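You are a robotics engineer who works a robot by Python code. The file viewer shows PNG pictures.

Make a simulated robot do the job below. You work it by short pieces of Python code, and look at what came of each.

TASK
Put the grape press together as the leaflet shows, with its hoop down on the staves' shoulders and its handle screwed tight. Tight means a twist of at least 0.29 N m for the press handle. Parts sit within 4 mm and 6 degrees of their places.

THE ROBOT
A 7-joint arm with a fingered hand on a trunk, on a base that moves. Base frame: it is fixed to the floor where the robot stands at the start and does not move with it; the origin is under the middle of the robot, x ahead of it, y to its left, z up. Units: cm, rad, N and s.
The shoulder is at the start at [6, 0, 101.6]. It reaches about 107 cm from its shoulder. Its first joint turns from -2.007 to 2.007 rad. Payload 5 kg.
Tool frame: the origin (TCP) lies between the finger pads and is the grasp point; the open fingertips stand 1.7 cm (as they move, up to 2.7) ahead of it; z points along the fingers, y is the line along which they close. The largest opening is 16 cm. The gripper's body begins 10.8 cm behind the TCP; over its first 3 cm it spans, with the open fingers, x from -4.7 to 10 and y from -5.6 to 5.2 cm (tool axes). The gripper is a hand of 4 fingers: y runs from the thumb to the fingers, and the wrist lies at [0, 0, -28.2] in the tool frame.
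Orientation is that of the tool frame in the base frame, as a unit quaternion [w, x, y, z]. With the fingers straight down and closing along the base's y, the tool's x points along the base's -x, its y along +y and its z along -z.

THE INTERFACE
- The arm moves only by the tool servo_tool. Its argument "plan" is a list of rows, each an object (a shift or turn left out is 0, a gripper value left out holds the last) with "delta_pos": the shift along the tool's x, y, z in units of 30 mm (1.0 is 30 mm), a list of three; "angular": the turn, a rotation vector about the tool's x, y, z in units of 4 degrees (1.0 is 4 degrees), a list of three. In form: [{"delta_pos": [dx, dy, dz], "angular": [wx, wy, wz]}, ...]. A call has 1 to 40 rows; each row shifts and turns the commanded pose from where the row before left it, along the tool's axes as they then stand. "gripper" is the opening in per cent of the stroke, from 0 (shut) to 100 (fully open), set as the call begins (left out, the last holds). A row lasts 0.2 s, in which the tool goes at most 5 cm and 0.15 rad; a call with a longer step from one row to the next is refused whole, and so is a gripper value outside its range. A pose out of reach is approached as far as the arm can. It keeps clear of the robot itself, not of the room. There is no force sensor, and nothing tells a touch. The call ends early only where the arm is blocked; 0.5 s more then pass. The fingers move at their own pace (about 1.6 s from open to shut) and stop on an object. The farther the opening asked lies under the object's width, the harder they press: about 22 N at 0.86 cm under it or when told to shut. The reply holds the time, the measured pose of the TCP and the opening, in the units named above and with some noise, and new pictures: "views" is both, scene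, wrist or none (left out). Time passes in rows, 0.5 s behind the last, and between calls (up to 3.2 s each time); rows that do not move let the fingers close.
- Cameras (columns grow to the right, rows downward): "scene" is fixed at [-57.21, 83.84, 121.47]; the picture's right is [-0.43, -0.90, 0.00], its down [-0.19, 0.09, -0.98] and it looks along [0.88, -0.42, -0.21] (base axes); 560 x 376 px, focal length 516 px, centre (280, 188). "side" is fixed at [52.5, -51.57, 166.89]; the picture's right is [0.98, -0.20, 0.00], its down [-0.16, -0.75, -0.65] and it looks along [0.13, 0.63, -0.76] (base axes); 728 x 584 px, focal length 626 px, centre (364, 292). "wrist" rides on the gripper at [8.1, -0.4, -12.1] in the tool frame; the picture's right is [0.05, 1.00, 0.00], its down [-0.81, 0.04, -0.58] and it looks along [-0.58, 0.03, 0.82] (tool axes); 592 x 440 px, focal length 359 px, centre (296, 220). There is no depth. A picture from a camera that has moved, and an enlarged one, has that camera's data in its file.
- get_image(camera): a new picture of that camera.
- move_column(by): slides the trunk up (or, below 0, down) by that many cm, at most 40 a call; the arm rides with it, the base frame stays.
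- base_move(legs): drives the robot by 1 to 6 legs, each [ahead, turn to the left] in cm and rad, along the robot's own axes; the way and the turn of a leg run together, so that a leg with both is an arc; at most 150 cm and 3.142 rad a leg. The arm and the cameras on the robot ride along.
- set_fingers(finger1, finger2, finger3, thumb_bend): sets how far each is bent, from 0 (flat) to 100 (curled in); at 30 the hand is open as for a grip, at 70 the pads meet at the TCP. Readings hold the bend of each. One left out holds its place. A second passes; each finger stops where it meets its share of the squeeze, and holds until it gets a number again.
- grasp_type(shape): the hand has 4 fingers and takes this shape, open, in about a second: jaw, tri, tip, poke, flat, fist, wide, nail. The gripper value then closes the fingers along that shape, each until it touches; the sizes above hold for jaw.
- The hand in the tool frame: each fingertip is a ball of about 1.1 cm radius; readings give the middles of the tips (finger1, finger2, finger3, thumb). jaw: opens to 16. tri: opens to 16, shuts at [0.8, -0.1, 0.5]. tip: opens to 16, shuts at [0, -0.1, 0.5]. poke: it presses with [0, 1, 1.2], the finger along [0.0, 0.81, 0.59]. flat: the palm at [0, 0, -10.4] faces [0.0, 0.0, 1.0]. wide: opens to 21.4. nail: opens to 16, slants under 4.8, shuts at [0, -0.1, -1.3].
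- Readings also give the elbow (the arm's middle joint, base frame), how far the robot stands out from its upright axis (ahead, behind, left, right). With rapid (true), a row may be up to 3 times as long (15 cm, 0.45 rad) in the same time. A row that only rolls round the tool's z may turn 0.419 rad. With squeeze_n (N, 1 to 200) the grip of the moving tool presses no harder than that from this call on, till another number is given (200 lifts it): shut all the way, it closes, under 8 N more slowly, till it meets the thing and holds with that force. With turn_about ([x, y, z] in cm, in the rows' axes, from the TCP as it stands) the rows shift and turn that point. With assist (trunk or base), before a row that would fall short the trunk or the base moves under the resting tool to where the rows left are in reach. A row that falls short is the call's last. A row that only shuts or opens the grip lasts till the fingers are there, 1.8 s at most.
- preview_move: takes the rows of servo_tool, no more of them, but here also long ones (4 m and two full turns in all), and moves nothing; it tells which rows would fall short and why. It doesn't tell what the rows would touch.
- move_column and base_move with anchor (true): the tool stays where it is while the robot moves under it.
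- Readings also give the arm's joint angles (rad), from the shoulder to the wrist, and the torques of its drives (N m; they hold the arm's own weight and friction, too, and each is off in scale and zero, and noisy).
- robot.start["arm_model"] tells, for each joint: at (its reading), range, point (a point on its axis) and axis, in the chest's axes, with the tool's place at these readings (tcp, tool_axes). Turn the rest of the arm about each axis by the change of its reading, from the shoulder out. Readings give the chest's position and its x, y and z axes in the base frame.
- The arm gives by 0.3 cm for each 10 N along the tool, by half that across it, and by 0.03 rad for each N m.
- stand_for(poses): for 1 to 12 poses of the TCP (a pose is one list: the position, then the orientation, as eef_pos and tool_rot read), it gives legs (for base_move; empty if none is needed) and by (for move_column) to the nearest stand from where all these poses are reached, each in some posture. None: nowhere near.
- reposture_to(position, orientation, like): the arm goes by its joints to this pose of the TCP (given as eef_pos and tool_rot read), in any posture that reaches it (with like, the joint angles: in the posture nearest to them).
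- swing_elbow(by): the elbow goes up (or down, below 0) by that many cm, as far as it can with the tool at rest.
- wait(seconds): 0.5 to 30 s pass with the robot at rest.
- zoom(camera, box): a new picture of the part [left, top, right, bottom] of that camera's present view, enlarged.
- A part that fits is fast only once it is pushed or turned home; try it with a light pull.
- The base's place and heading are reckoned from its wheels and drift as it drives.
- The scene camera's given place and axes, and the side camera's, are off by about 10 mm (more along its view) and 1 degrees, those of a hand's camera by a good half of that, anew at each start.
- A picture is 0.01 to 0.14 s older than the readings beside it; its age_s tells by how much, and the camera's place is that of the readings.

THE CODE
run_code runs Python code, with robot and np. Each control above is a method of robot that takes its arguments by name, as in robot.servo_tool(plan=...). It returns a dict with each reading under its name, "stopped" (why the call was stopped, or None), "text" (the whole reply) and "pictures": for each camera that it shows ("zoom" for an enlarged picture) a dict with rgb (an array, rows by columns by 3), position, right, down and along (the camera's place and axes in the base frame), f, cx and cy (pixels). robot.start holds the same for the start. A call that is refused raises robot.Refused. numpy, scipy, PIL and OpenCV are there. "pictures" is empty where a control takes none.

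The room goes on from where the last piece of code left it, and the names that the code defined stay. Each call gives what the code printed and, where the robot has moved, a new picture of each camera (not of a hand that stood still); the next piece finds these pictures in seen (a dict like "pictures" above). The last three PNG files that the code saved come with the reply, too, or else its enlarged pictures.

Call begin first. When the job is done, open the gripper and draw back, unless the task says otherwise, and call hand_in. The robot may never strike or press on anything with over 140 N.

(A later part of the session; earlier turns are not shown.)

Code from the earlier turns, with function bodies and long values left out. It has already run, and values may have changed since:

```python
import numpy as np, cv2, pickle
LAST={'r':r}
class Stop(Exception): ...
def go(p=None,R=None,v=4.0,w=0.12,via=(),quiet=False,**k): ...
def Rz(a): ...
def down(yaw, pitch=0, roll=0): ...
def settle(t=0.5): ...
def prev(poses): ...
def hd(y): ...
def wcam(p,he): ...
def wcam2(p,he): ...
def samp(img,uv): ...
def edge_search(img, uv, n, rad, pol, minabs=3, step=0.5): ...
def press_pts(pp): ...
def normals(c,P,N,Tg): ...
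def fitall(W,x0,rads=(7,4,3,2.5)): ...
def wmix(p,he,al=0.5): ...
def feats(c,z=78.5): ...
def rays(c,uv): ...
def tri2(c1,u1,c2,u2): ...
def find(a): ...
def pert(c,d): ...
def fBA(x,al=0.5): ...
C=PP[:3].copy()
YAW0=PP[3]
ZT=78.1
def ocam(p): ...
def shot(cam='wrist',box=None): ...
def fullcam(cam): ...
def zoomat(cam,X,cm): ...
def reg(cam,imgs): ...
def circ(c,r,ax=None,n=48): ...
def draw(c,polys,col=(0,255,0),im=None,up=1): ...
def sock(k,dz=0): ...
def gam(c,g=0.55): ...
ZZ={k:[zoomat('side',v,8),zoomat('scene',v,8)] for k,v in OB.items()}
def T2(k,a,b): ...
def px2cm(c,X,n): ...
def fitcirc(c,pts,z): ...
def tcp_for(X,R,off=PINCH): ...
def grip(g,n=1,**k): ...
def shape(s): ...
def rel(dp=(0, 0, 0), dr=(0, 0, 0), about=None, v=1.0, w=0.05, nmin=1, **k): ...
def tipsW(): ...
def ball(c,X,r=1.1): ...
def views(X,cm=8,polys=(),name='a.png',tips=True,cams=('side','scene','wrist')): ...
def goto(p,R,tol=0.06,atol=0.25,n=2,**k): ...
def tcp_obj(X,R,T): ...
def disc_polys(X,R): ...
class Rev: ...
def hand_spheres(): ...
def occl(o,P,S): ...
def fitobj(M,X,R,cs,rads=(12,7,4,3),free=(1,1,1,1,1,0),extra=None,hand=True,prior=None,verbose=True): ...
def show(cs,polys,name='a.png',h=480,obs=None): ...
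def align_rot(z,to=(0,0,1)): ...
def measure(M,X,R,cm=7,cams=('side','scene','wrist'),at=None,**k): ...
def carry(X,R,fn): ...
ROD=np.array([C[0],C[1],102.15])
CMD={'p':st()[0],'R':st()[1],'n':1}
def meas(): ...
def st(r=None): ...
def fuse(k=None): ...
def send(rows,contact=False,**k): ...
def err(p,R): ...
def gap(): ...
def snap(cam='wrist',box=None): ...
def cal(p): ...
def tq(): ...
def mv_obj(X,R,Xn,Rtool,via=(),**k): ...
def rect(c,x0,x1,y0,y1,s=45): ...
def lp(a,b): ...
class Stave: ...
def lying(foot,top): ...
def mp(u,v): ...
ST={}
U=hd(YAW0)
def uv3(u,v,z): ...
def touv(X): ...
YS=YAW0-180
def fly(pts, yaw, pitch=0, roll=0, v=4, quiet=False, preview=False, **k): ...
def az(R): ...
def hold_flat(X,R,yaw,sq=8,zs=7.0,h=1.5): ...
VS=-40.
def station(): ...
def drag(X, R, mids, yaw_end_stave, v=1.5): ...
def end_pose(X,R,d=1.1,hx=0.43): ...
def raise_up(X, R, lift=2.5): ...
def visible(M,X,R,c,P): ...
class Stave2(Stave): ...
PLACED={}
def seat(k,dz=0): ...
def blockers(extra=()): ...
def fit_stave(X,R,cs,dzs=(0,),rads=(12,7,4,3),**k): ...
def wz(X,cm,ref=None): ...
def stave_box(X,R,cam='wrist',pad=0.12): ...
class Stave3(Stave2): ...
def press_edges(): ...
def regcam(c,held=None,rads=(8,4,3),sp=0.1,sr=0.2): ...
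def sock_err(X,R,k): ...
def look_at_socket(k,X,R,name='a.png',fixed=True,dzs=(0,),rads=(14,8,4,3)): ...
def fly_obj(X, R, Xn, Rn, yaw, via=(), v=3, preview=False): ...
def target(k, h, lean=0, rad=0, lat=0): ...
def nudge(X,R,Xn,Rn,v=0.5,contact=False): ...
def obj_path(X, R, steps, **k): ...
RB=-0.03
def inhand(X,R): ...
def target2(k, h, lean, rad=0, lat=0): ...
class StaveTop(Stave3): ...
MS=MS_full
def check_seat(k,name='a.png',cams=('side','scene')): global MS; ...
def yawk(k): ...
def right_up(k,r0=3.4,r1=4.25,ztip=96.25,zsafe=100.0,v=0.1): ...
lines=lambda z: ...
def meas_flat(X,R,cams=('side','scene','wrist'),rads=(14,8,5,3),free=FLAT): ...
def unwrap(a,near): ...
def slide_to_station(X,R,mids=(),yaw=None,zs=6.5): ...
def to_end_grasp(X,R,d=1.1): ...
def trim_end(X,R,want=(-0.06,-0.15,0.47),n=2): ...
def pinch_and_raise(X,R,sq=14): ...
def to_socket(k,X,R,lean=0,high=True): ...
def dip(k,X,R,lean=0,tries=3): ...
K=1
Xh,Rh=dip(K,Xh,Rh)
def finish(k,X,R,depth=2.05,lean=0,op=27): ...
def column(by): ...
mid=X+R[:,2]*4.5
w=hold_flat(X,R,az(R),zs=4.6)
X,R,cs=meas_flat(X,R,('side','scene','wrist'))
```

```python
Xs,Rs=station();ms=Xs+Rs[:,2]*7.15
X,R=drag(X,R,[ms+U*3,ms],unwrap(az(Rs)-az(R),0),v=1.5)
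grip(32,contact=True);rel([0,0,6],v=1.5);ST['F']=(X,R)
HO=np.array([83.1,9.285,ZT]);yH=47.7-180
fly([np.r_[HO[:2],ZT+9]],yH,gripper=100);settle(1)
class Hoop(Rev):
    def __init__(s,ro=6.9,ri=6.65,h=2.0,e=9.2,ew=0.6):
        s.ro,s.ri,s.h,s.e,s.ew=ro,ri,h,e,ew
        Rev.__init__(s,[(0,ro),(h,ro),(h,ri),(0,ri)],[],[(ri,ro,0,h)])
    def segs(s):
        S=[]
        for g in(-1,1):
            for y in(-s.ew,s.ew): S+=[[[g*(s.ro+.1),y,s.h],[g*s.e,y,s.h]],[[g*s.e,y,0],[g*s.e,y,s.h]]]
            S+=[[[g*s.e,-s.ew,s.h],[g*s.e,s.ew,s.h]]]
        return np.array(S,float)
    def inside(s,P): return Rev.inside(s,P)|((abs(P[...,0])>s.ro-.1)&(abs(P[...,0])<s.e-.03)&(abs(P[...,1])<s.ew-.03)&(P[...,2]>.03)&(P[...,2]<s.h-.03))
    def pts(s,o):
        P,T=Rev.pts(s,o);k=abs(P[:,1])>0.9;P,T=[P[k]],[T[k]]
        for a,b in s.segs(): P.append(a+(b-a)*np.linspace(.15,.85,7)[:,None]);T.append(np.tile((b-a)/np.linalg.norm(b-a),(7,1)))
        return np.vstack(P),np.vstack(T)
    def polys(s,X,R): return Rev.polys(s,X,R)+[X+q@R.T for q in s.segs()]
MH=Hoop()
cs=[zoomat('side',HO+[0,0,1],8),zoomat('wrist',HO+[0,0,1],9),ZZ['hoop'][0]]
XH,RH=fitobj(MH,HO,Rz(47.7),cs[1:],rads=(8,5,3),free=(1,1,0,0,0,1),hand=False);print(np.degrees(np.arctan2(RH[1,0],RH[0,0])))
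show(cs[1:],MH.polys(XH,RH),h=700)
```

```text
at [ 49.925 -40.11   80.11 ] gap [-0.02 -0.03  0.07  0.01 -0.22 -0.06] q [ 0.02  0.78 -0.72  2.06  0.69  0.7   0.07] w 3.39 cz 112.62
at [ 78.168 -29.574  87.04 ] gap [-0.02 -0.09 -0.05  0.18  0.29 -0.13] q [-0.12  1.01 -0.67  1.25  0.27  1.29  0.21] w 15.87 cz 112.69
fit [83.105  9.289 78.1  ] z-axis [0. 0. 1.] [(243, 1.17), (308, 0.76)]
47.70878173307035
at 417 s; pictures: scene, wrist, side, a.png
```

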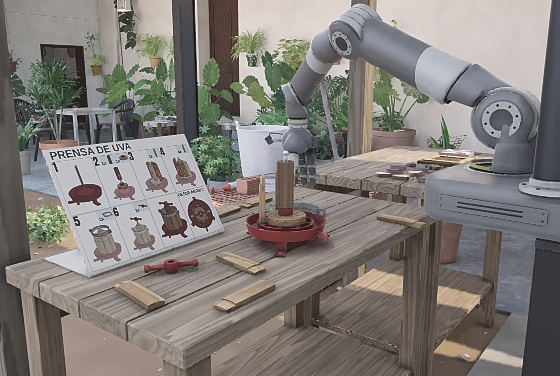

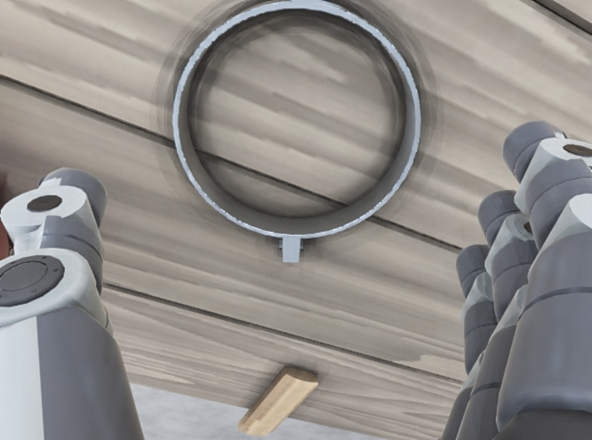

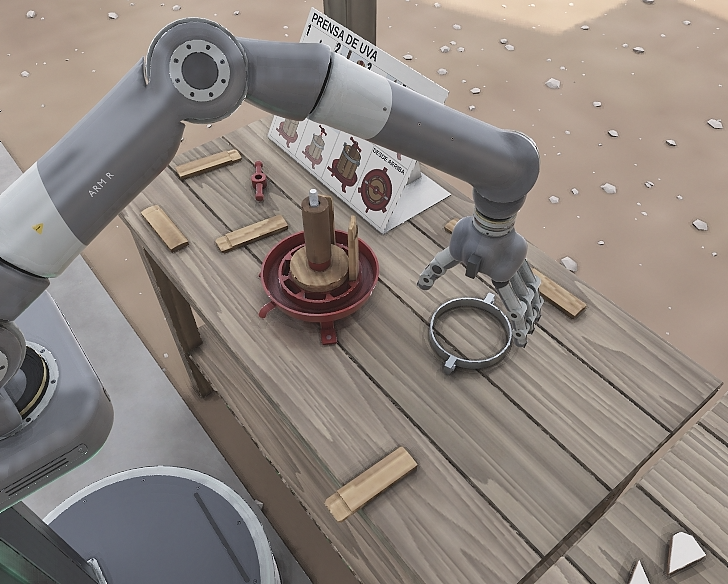

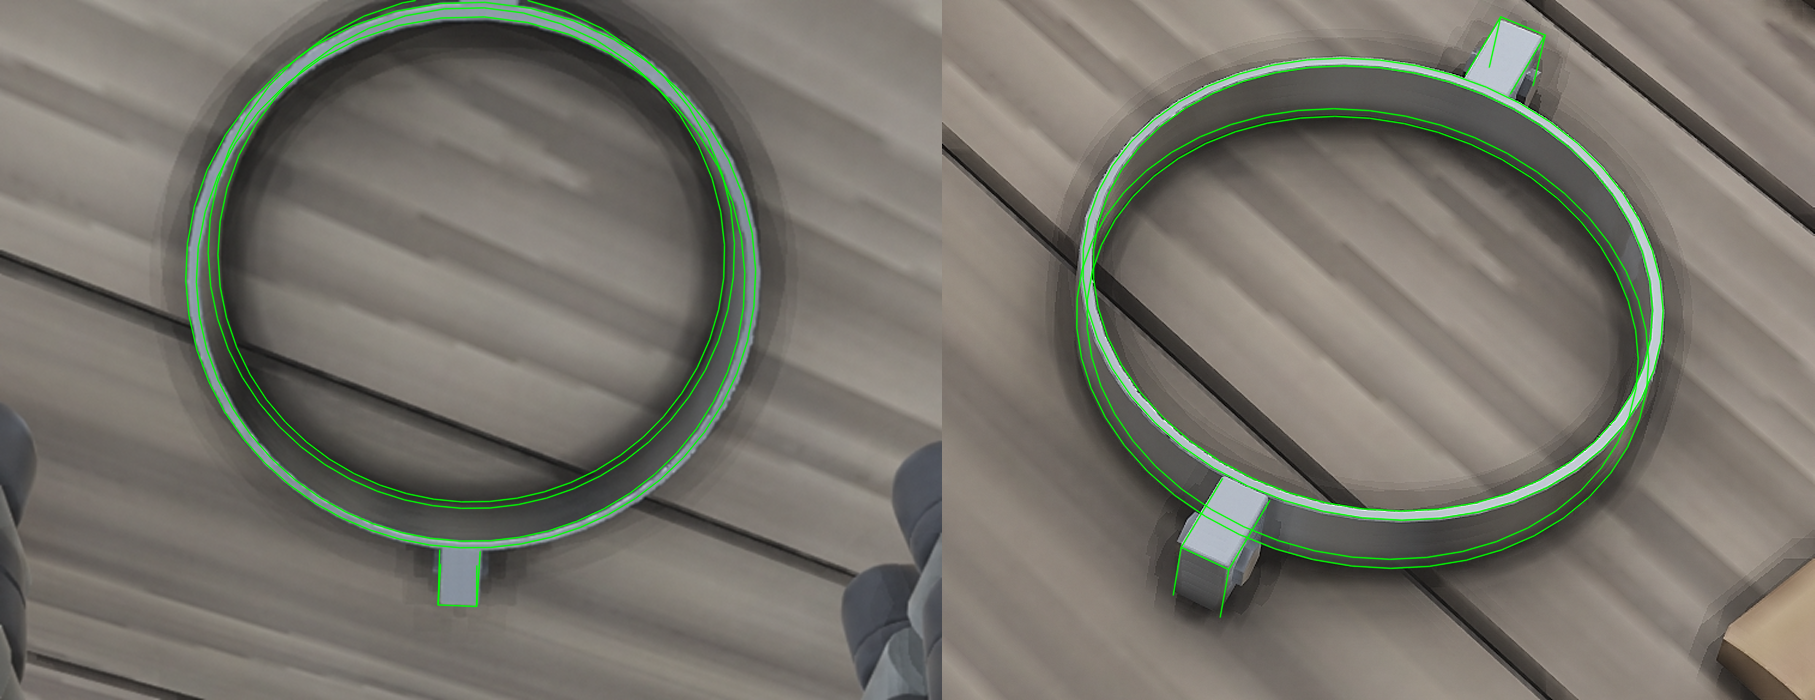

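```python
fly([np.r_[XH[:2],ZT+4]],yH,v=2,quiet=True);rel([0,0,-1.85],v=0.5,contact=True);print(gap())
r=grip(0,squeeze_n=12,contact=True);r=settle(1);print(r['width'],r['fingertips'],gap())
assert 12.5<r['width']<14.2
Xp,Rp=carry(XH,RH,lambda:rel([0,0,1.0],v=0.4));r=settle(1);print(r['width'],r['fingertips'])
cs=[zoomat(c,Xp+[0,0,1],9) for c in('side','scene','wrist')]
X1,R1=fitobj(MH,Xp,Rp,cs,rads=(12,8,5,3),free=(1,)*6,extra=blockers());print(X1-Xp)
show(cs,MH.polys(X1,R1))
```

```text
[-0.07 -0.15 -0.03  0.12  0.16 -0.14]
12.69 [[2.95, 7.08, 0.58], [0.02, 7.71, 0.62], [-2.98, 7.03, 0.67], [-0.02, -8.02, 0.44]] [-0.09 -0.12 -0.09 -0.08  0.07 -0.03]
12.71 [[2.95, 7.08, 0.58], [0.02, 7.71, 0.62], [-2.98, 7.03, 0.67], [-0.02, -8.02, 0.44]]
fit [83.008  9.318 79.045] z-axis [-0.002  0.009  1.   ] [(148, 0.7), (159, 0.84), (246, 0.64)]
[-0.084  0.033 -0.049]
at 425 s; pictures: scene, wrist, side, a.png
```

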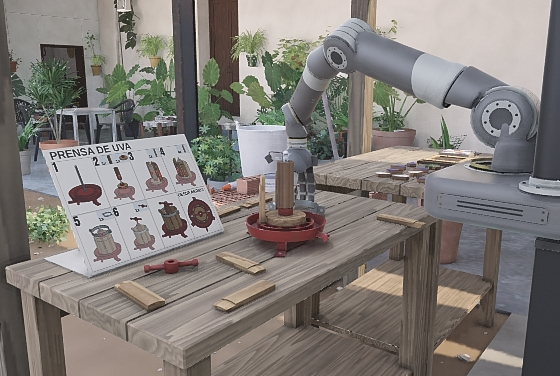

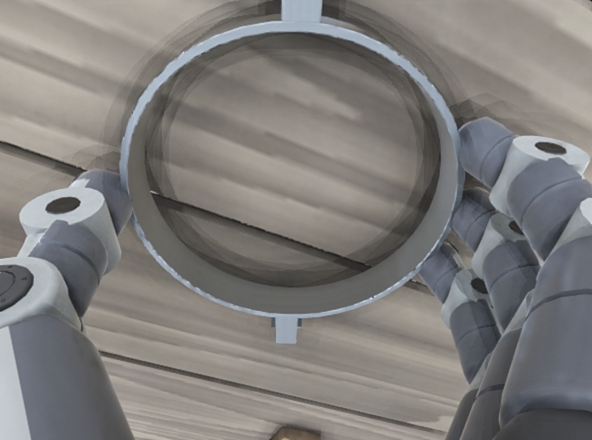

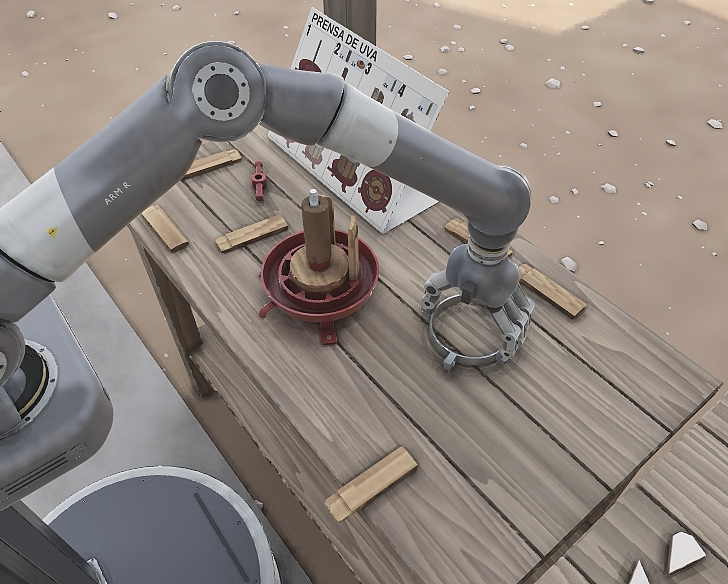

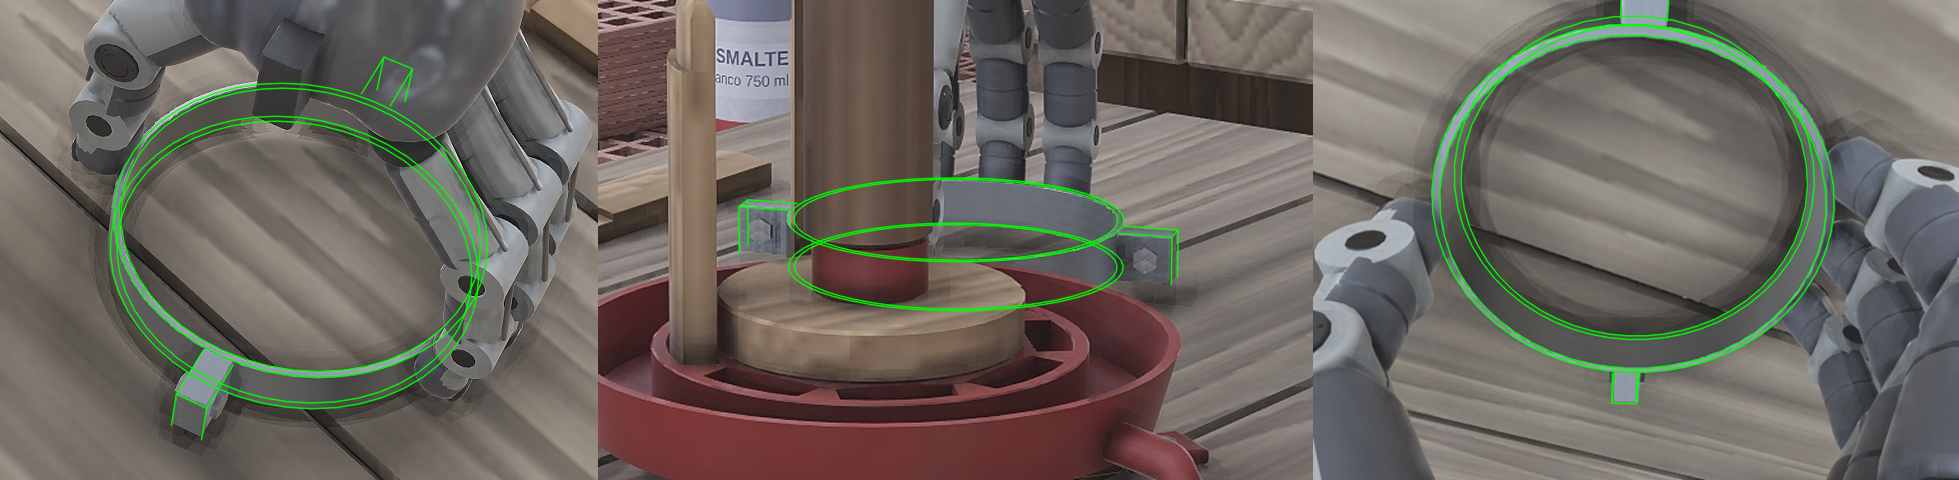

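```python
p,Rt=st()
XH,RH=carry(X1,R1,lambda:(fly([uv3(73,-50,p[2]+0.5)],YS,v=2),rel([0,0,-1.47],v=0.4,contact=True)));print(gap(),XH)
grip(100,contact=True);rel([0,0,7],v=1.5)
XH[2]=ZT;RH=Rz(np.degrees(np.arctan2(RH[1,0],RH[0,0])))
cs=[zoomat('wrist',XH+[0,0,1],9),zoomat('side',XH+[0,0,1],8)];XH,RH=fitobj(MH,XH,RH,cs,rads=(12,8,5,3),free=(1,1,0,0,0,1));print(touv(XH))
shape('tip');grip(42)
def rake_poses(X,R,pull,pitch=-32,h=1.55):
    y=unwrap(az(R)+90,-150);hh=hd(y);Rg=down(y,pitch);mid=X+R[:,2]*7.0;off=np.array([0,-0.15,0.6])
    P=lambda s,z:tcp_for(np.r_[(mid+hh*s)[:2],ZT+z],Rg,off)
    return y,Rg,[P(-3.0,6),P(-4.0,3.5),P(-4.0,h),P(pull-3.0,h),P(pull-3.6,h+0.3),P(pull-3.6,6)]
X,R=ST['G'];y,Rg,W=rake_poses(X,R,10.5)
print(prev([(uv3(80,-35,88),Rg)]+[(w,Rg) for w in W])['text'])
```

```text
at [ 72.904 -50.014  81.73 ] gap [-0.07 -0.05 -0.02 -0.12  0.07  0.13] q [ 0.22  1.21 -0.73  1.03  0.36  1.35  0.26] w 12.7 cz 112.52
[-0.01 -0.12  0.01 -0.12  0.07  0.13] [ 87.657 -11.308  78.073]
fit [ 87.661 -11.194  78.1  ] z-axis [0. 0. 1.] [(164, 1.1), (224, 0.81)]
[ 72.999 -49.808  78.1  ]
every row is in reach
fingertips at the last pose, as now bent (base frame): [[101.8, 2.2, 87.4], [96.4, 8.6, 84.1], [97.4, -0.1, 83.9], [92.0, 16.1, 84.2]]
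at 436 s; pictures: scene, wrist, side, 648_zoom.png, 649_zoom.png
```

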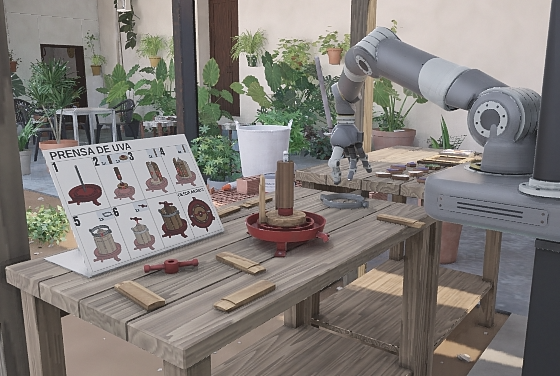

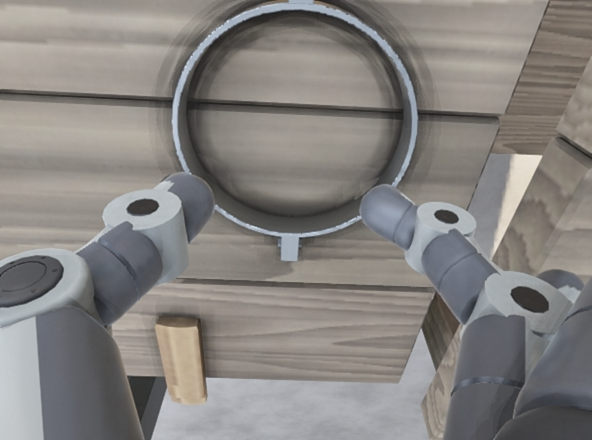

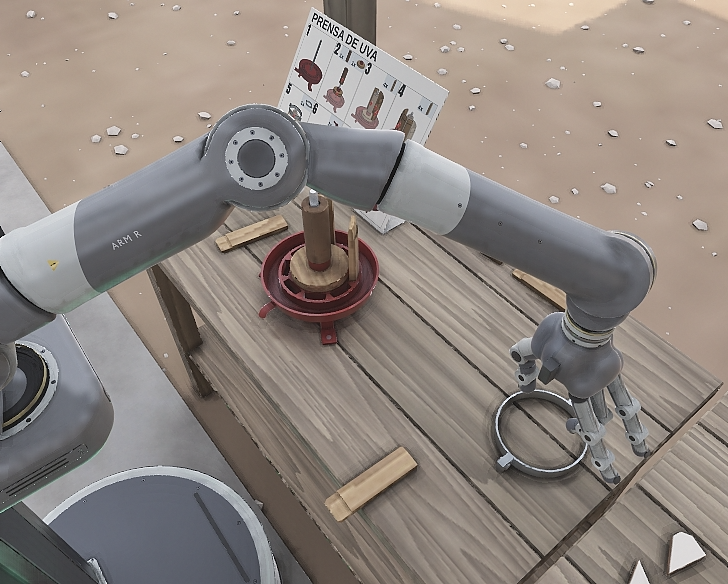

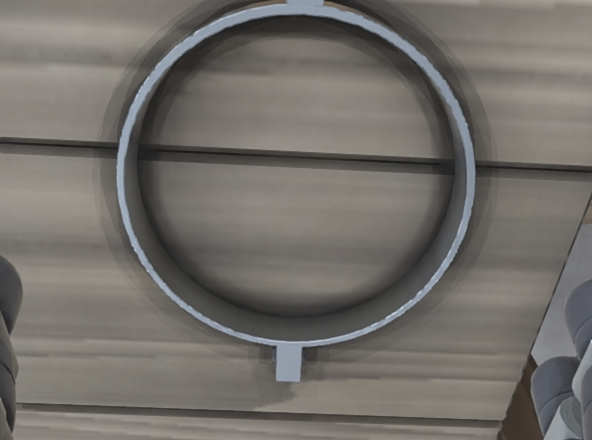

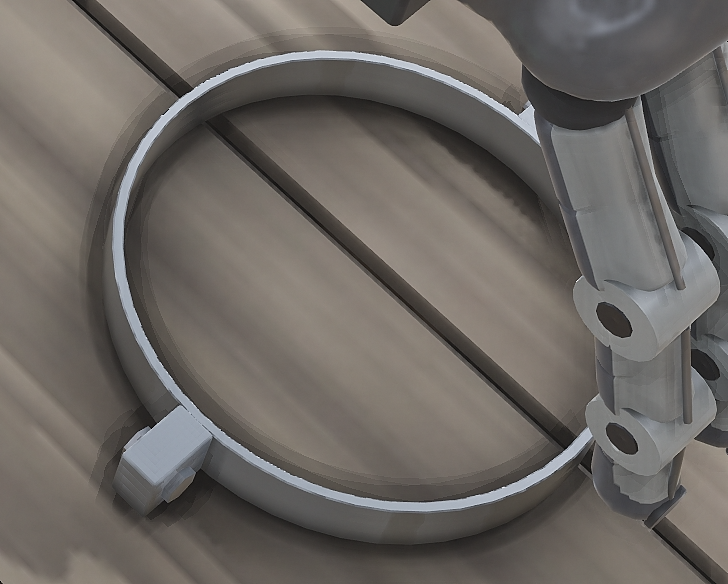

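```python
def rake(X,R,pull,via=()):
    y,Rg,W=rake_poses(X,R,pull)
    fly(list(via)+[W[0]],y,-32,v=3)
    go(W[1],Rg,v=1.2,quiet=True);go(W[2],Rg,v=0.5,contact=True);print(gap(),(tipsW()-X)@R)
    if abs(gap()[2])>0.35: raise Stop('touch')
    go(W[3],Rg,v=0.6,contact=True);go(W[5],Rg,via=[(W[4],Rg)],v=1.2,quiet=True)
    X=X+hd(y)*pull
    X,R,cs=meas_flat(X,R,('side','wrist'),rads=(30,20,12,6,3));show(cs,MS.polys(X,R));return X,R
ST['G']=rake(*ST['G'],10.5,via=[uv3(80,-35,88)])
```

```text
at [ 99.15  -31.488  84.57 ] gap [-0.07  0.07 -0.03 -0.14  0.1   0.02] q [ 0.05  1.27 -0.57  0.83  0.82  0.86  0.5 ] w 6.64 cz 112.55
at [103.77  17.27  80.19] err [ 0.195 -0.156  0.031] [-0.13  0.01  0.01] q [ 0.08  1.38 -0.57  0.71  0.82  0.84  0.54] w 6.64 cz 112.55
[ 0.2  -0.16  0.03 -0.13  0.01  0.01] [[ 4.913  5.495 -5.58 ]
 [ 1.554  3.95   2.49 ]
 [ 1.649  0.271 -5.65 ]
 [ 1.658  3.909 11.44 ]]
at [93.76 11.67 80.05] err [ 0.159 -0.032 -0.109] [-0.13  0.01  0.01] q [ 0.1   1.04 -0.35  1.38  1.09  0.55  0.09] w 6.64 cz 112.61
flat [ 85.996 -32.118  78.1  ] 121.73 (151, [(173, 0.48), (84, 1.93)])
at 449 s; pictures: scene, wrist, side, a.png
```

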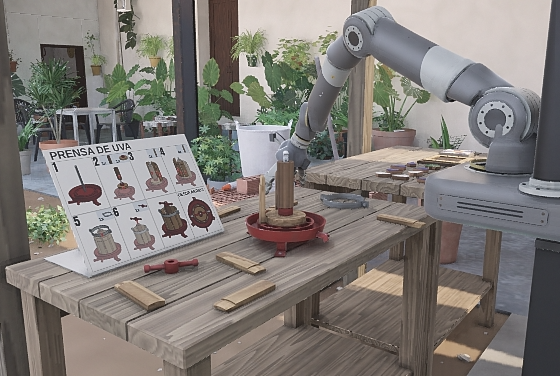

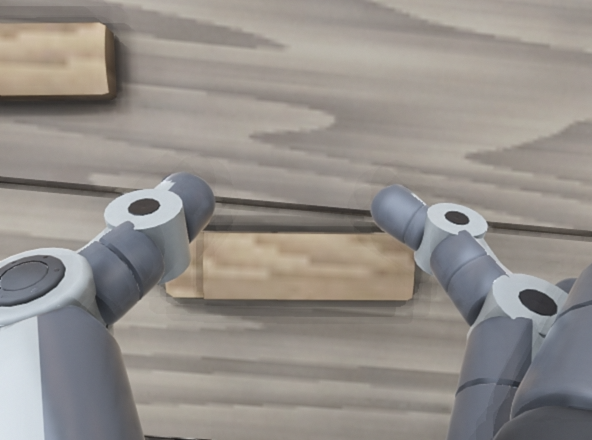

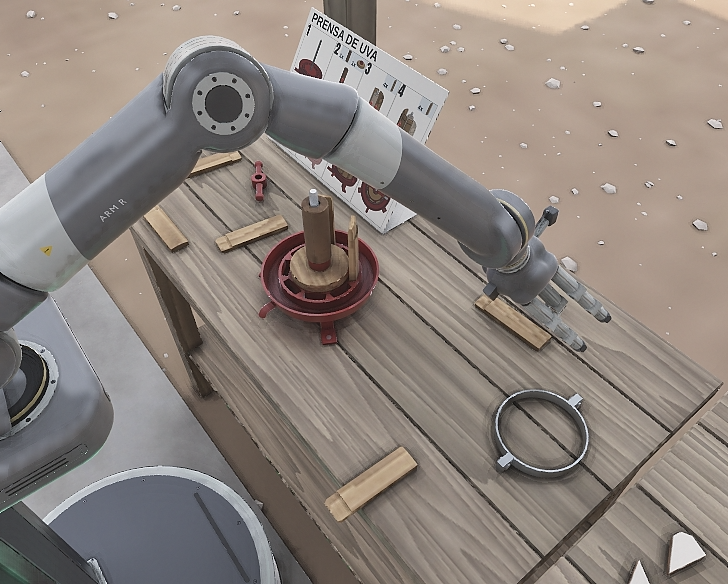

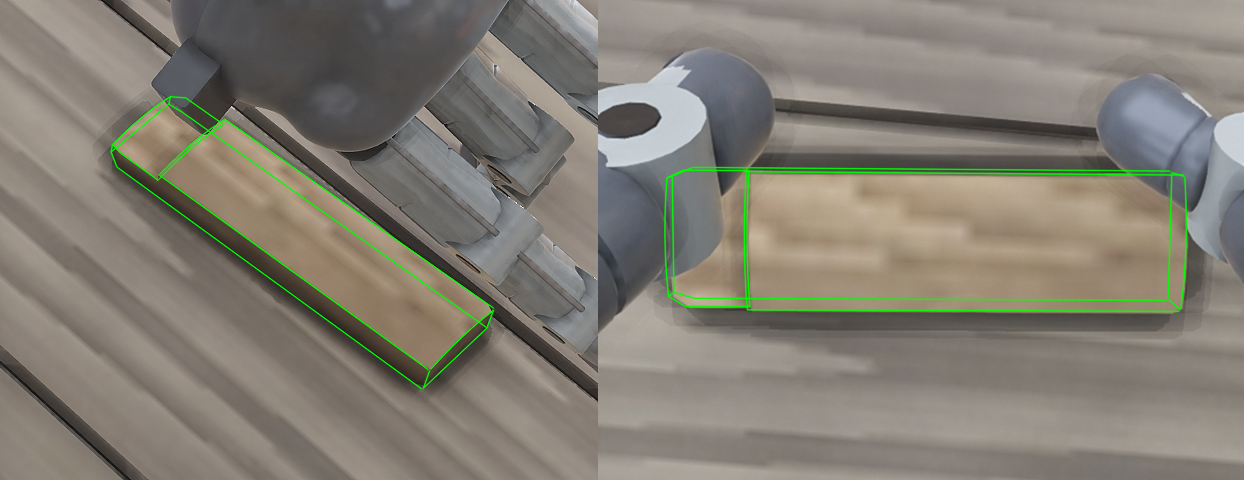

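```python
def seg_dist(P,a,b):
    t=np.clip((P-a)@(b-a)/((b-a)@(b-a)),0,1);return np.linalg.norm(a+t*(b-a)-P)
def arm_clear():
    p,R=st();w=p-28.2*R[:,2];e=np.array(LAST['r']['elbow']);print('forearm to rod top',round(seg_dist(ROD,e,w),1),'elbow',touv(e),'wrist',touv(w))
def park(X,R,mids,dys,zs=6.5,via=()):
    yaw=unwrap(az(R),-150);mid=X+R[:,2]*zs;fly(list(via)+[np.r_[mid[:2],ZT+7]],yaw);arm_clear()
    X,R,cs=meas_flat(X,R,('side','wrist'))
    w=hold_flat(X,R,unwrap(az(R),yaw),zs=zs)
    if not 2.9<w<3.7: raise Stop('bad hold')
    for m,dy in zip(mids,dys):
        X,R=drag(X,R,m,unwrap(dy-az(R),0) if dy is not None else 0,v=2)
    grip(32,contact=True);rel([0,0,6],v=1.5)
    X,R,cs=meas_flat(X,R,('side','wrist'),rads=(20,12,6,3));show(cs,MS.polys(X,R));return X,R
rel([0,0,2]);shape('jaw');grip(30)
ST['G']=park(*ST['G'],[[uv3(84,-32,0),uv3(82,-32,0)],[uv3(64,-33,0)]],[YS,None])
shape('tip');grip(42)
y,Rg,W=rake_poses(*ST['H'],8.5);print(prev([(uv3(80,-28,88),Rg)]+[(w,Rg) for w in W])['text'])
fly([uv3(80,-28,88),W[0]],y,-32,v=3);arm_clear()
```

```text
at [ 85.928 -32.893  84.99 ] gap [-0.04 -0.15 -0.1   0.04 -0.14  0.1 ] q [-0.03  1.37 -1.02  0.69  0.52  1.66  1.96] w 4.96 cz 112.61
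forearm to rod top 20.5 elbow [ 51.413 -13.869 118.09 ] wrist [ 86.024 -32.78  113.286]
flat [ 85.932 -32.148  78.1  ] 121.39 (123, [(117, 1.16), (145, 0.74)])
held 3.4 [ 2.61  2.61  2.53 -3.  ] [ 0.1  -0.01 -0.02  0.05 -0.01  0.13]
at [ 82.656 -32.133  80.12 ] gap [ 0.03 -0.04  0.07  0.03 -0.38  0.05] q [-0.08  1.26 -0.77  0.99  0.41  1.33  0.57] w 3.34 cz 112.64
at [ 64.836 -32.932  80.23 ] gap [ 0.1   0.23  0.18  0.14 -0.35  0.3 ] q [-0.2   0.93 -0.75  1.76  0.59  0.91  0.33] w 3.26 cz 112.57
flat [ 64.459 -32.839  78.1  ] -155.53 (116, [(114, 0.53), (89, 1.07)])
every row is in reach
fingertips at the last pose, as now bent (base frame): [[95.8, 18.3, 87.4], [90.2, 24.4, 84.0], [91.5, 16.3, 83.7], [85.1, 31.8, 84.2]]
at [ 98.419 -14.13   84.72 ] gap [ 0.02  0.01  0.1  -0.11 -0.02 -0.13] q [-0.26  1.16 -0.61  1.1   0.92  0.7   0.56] w 6.66 cz 112.41
forearm to rod top 15.6 elbow [ 49.411  -4.283 125.42 ] wrist [ 83.549 -15.795 108.539]
at 479 s; pictures: scene, wrist, side, a.png
```

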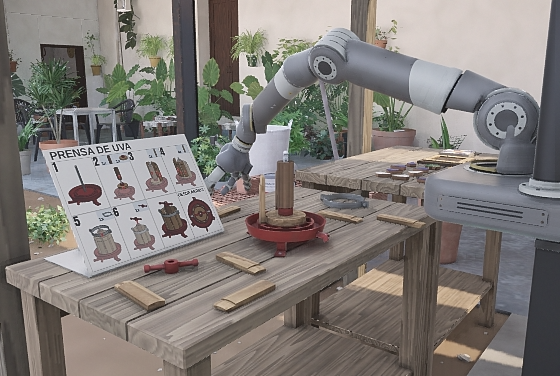

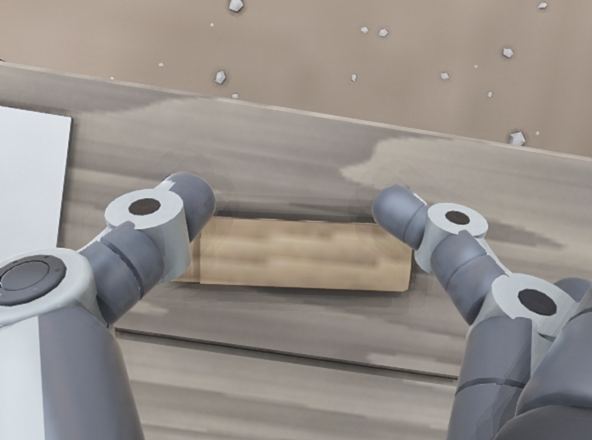

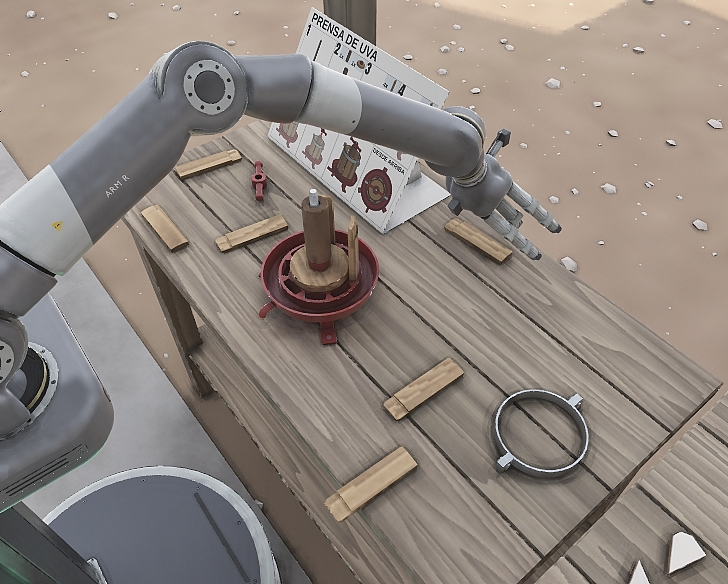

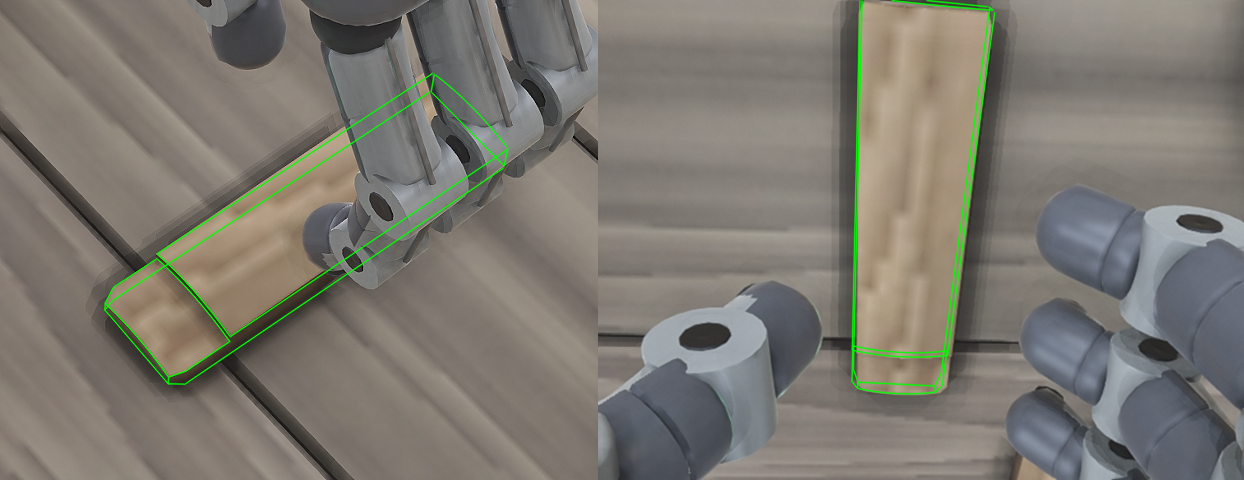

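```python
ST['H']=rake(*ST['H'],8.5);arm_clear()
rel([0,0,2]);fly([uv3(87,-20,88)],-160);shape('jaw');grip(30)
ST['H']=park(*ST['H'],[[uv3(85,-24,0)],[uv3(84,-27,0),uv3(82,-30,0)]],[None,YS])
fly([uv3(60,-38,92)],YS);column(14)
```

```text
at [ 98.45  -14.112  84.7  ] gap [ 0.04  0.04  0.08 -0.17 -0.14 -0.16] q [-0.26  1.16 -0.6   1.1   0.92  0.7   0.56] w 6.66 cz 112.41
at [94.95 32.7  80.13] err [ 0.049  0.019 -0.029] [-0.12 -0.03 -0.14] q [-0.23  1.25 -0.58  1.02  0.95  0.67  0.57] w 6.66 cz 112.41
[ 0.05  0.02 -0.03 -0.12 -0.03 -0.14] [[ 4.942  5.465 -5.52 ]
 [ 1.379  4.048  2.5  ]
 [ 1.761  0.319 -5.5  ]
 [ 1.709  3.877 11.45 ]]
at [87.2  27.49 80.14] err [ 0.223  0.048 -0.019] [-0.11 -0.17 -0.02] q [-0.18  1.   -0.38  1.48  1.19  0.42  0.21] w 6.66 cz 112.38
flat [ 87.44  -15.141  78.1  ] 125.32 (170, [(185, 0.35), (53, 1.13)])
forearm to rod top 15.6 elbow [ 46.635  -5.146 132.2  ] wrist [ 75.712 -16.681 108.514]
at [ 87.048 -19.981  87.96 ] gap [ 0.03  0.03 -0.04  0.   -0.    0.03] q [-0.2   1.22 -0.8   0.84  0.31  1.56  0.81] w 6.66 cz 112.38
at [ 87.596 -15.804  85.04 ] gap [ 0.06  0.01 -0.05  0.09  0.18  0.14] q [-0.32  1.34 -1.05  0.83  0.56  1.63  2.08] w 4.9 cz 112.57
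forearm to rod top 15.2 elbow [ 50.728  -2.889 119.46 ] wrist [ 87.55  -15.798 113.292]
flat [ 87.436 -15.158  78.1  ] 125.28 (233, [(147, 0.35), (136, 0.24)])
held 3.35 [ 2.46  2.5   2.56 -3.02] [ 0.12  0.14 -0.01  0.32 -0.07  0.17]
at [ 85.056 -24.545  80.23 ] gap [-0.02  0.12  0.18  0.38  0.03  0.2 ] q [-0.2   1.39 -1.02  0.85  0.56  1.59  1.97] w 3.32 cz 111.86
at [ 82.776 -29.982  80.27 ] gap [ 0.07  0.14  0.22  0.15 -0.36 -0.22] q [-0.1   1.22 -0.73  1.02  0.36  1.31  0.62] w 3.34 cz 111.74
flat [ 82.049 -29.815  78.1  ] -156.86 (112, [(133, 0.5), (60, 1.17)])
at [ 60.068 -37.92   91.8  ] gap [ 0.02  0.09 -0.17  0.22 -0.05  0.23] q [-0.11  0.69 -0.82  1.79  0.32  1.1   0.26] w 5.21 cz 112.38
column None [11.09, -5.67, 126.53] [ 0.    0.13 -0.19  0.22 -0.05  0.12]
at 518 s; pictures: scene, wrist, side, a.png
```

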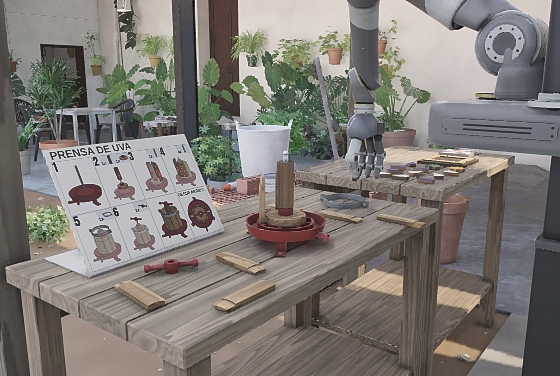

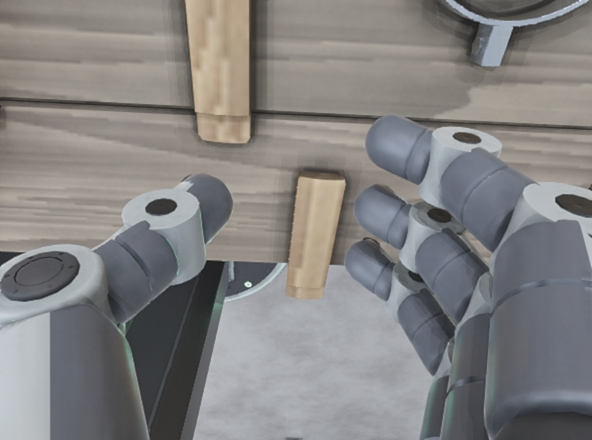

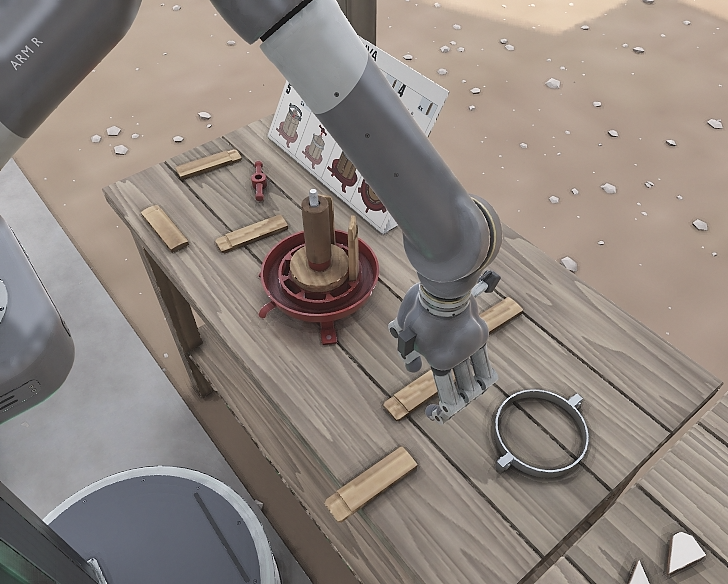

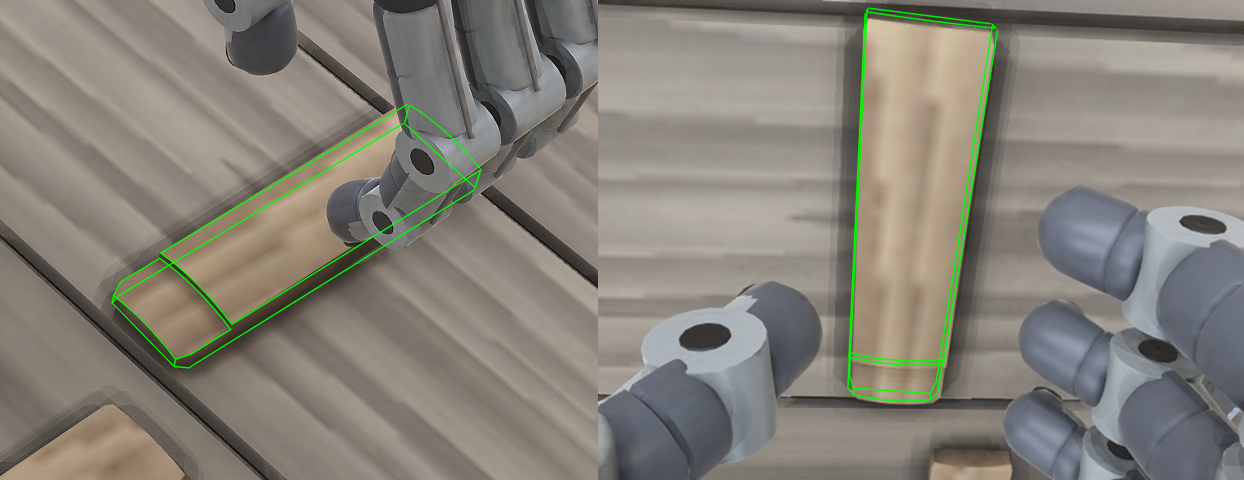

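```python
fly([uv3(48,VS,86)],YS,quiet=True)
X,R=to_end_grasp(*ST['F']);trim_end(X,R,n=3)
Xw,Rw=pinch_and_raise(X,R)
K=0;LEAN=4.0
Xh,Rh=to_socket(K,Xw,Rw,LEAN)
Xh,Rh=dip(K,Xh,Rh,LEAN)
views(st()[0],4,[],'c.png',tips=False);
```

```text
flat [ 47.68  -39.807  78.175] -155.73 (326, [(198, 0.13), (201, 0.25)])
at [ 54.7  -16.59  78.66] err [ 0.001 -0.013  0.125] [0.22 0.13 0.15] q [ 1.69  1.73  0.09  1.8   0.99  1.76 -2.49] w 5.38 cz 126.24
inhand [-0.185 -0.054  0.309] [ 2.4 -0.1 -0.3] (134, [(169, 0.17)])
inhand [-0.097 -0.106  0.518] [ 2.4 -0.1 -0.3] (137, [(173, 0.2)])
pinch 3.48 [0.02, 2.49, 0.62] [0.01, -3.04, 0.44]
up 3.33 [-0.144 -0.103  0.547] [ 2.5 -0.5 -0.3] (129, [(167, 0.31)])
wrist [ 1.749 -0.003  2.639] [ 0.06  3.85 -0.09] (137, [(156, 0.24)]) (58, 0.35, array([0.07, 0.05, 0.02]), array([-0.02, -0.08, -0.01]))
wrist [ 0.313 -0.062  2.168] [-0.13  3.74  0.34] (136, [(158, 0.2)]) (92, 0.3, array([0.06, 0.06, 0.01]), array([ 0.01, -0.12,  0.38]))
wrist [-0.122 -0.004  0.889] [0.13 4.43 0.08] (137, [(157, 0.24)]) (88, 0.3, array([-0.02,  0.02,  0.  ]), array([-0.04,  0.02,  0.35]))
wrist [ 0.099 -0.011  0.291] [ 0.07  3.76 -0.42] (136, [(158, 0.25)]) (85, 0.24, array([ 0.07, -0.02, -0.05]), array([-0.  , -0.05,  0.04]))
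wrist [-0.098 -0.01  -0.388] [-0.12  4.04 -0.15] (132, [(155, 0.28)]) (86, 0.32, array([ 0.05, -0.  ,  0.01]), array([-0.07, -0.08, -0.05]))
dip [ 0.11  0.02 -0.09 -0.22 -0.07 -0.  ] 3.33 [-0.033 -0.039  0.518]
at 552 s; pictures: scene, wrist, side, b.png, a.png, c.png
```

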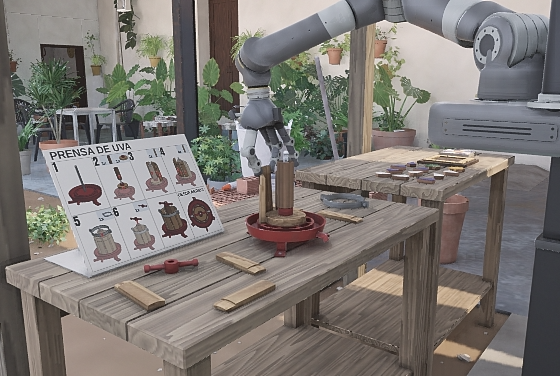

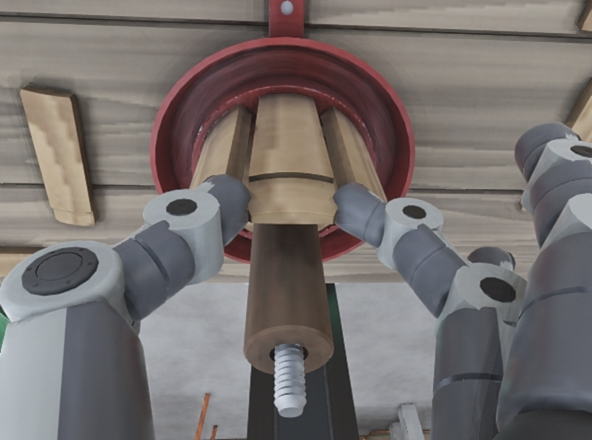

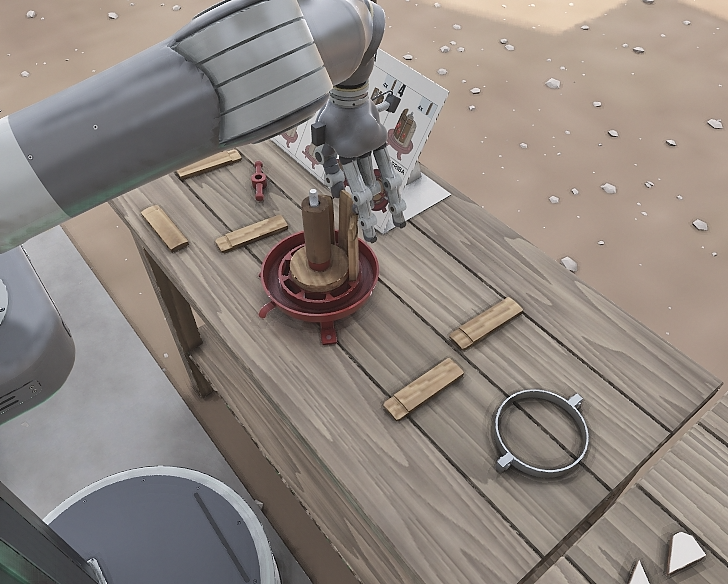

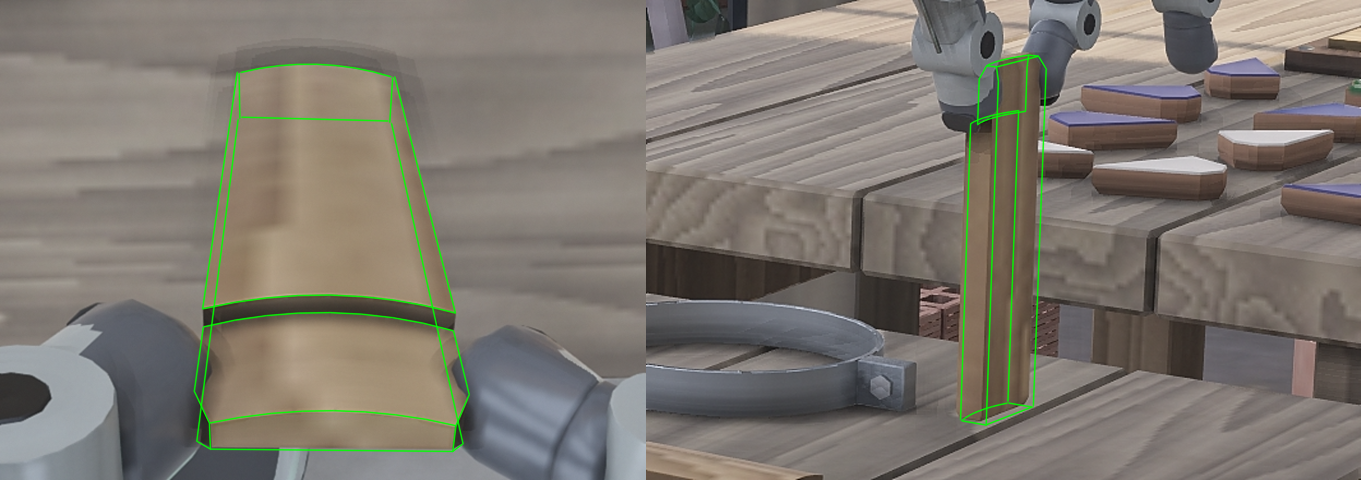

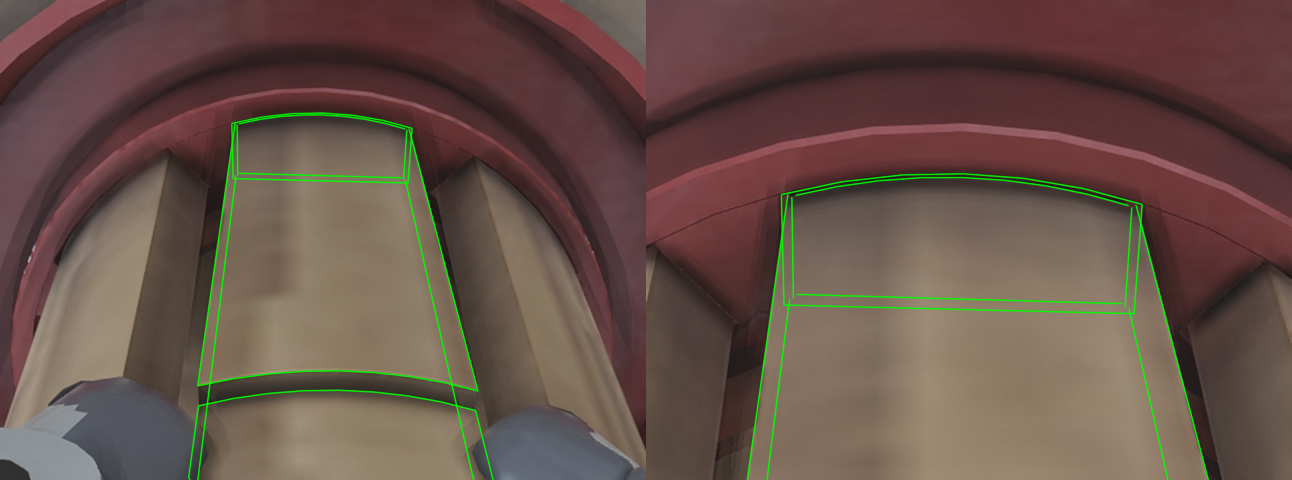

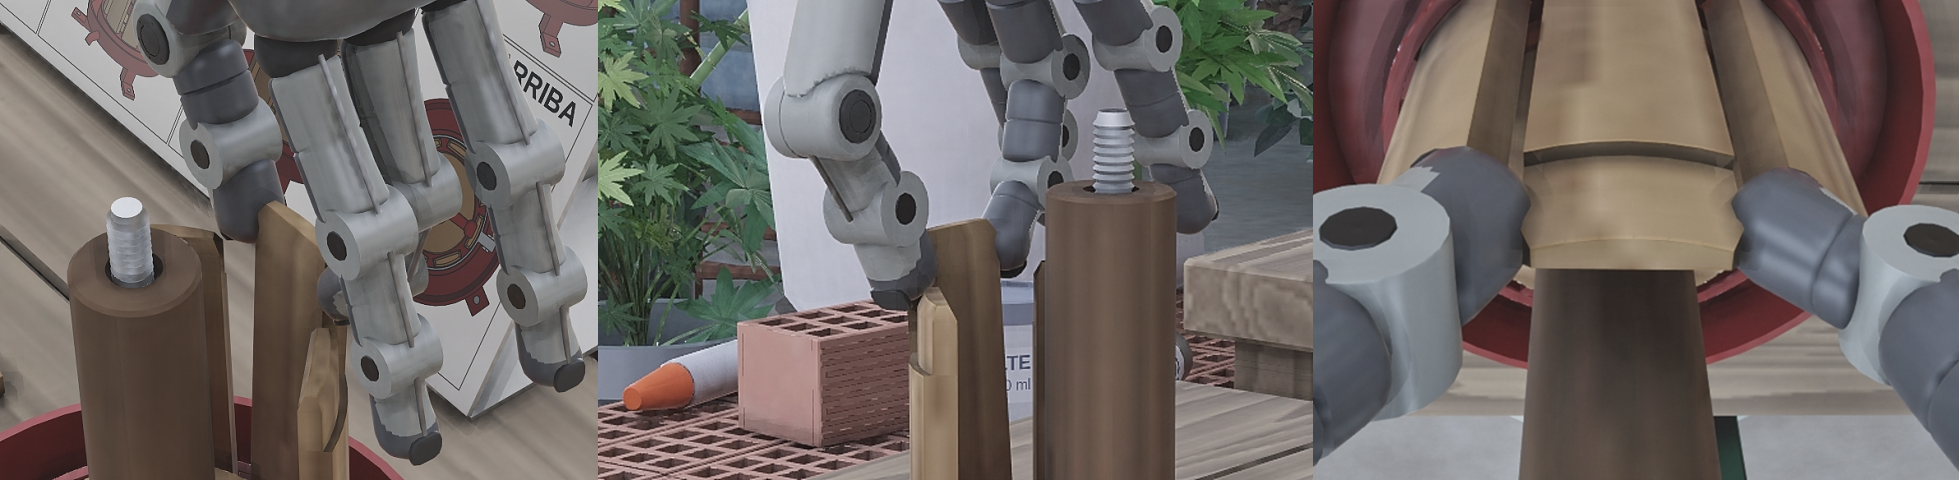

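```python
finish(K,Xh,Rh,depth=1.2,lean=4.2,op=26);
def all_seats(name='c.png'):
    cs=[zoomat('side',C+[0,0,7],11),zoomat('scene',C+[0,0,7],10)]
    show(cs,[p for k in PLACED for p in MS.polys(*seat(k))[-6:]],name,h=640)
all_seats()
```

```text
down [ 0.01  0.03  0.01 -0.15 -0.24 -0.15] 3.33 [  0.37 -28.38   8.34  -3.54   0.02  -0.11   0.18]
seat 0 [ 0.024  0.004 -0.075] [ 0.03 -0.35  0.16] top [-0.062 -0.005 -0.08 ] (114, [(140, 0.21)])
at 559 s; pictures: scene, wrist, side, a.png, c.png
```

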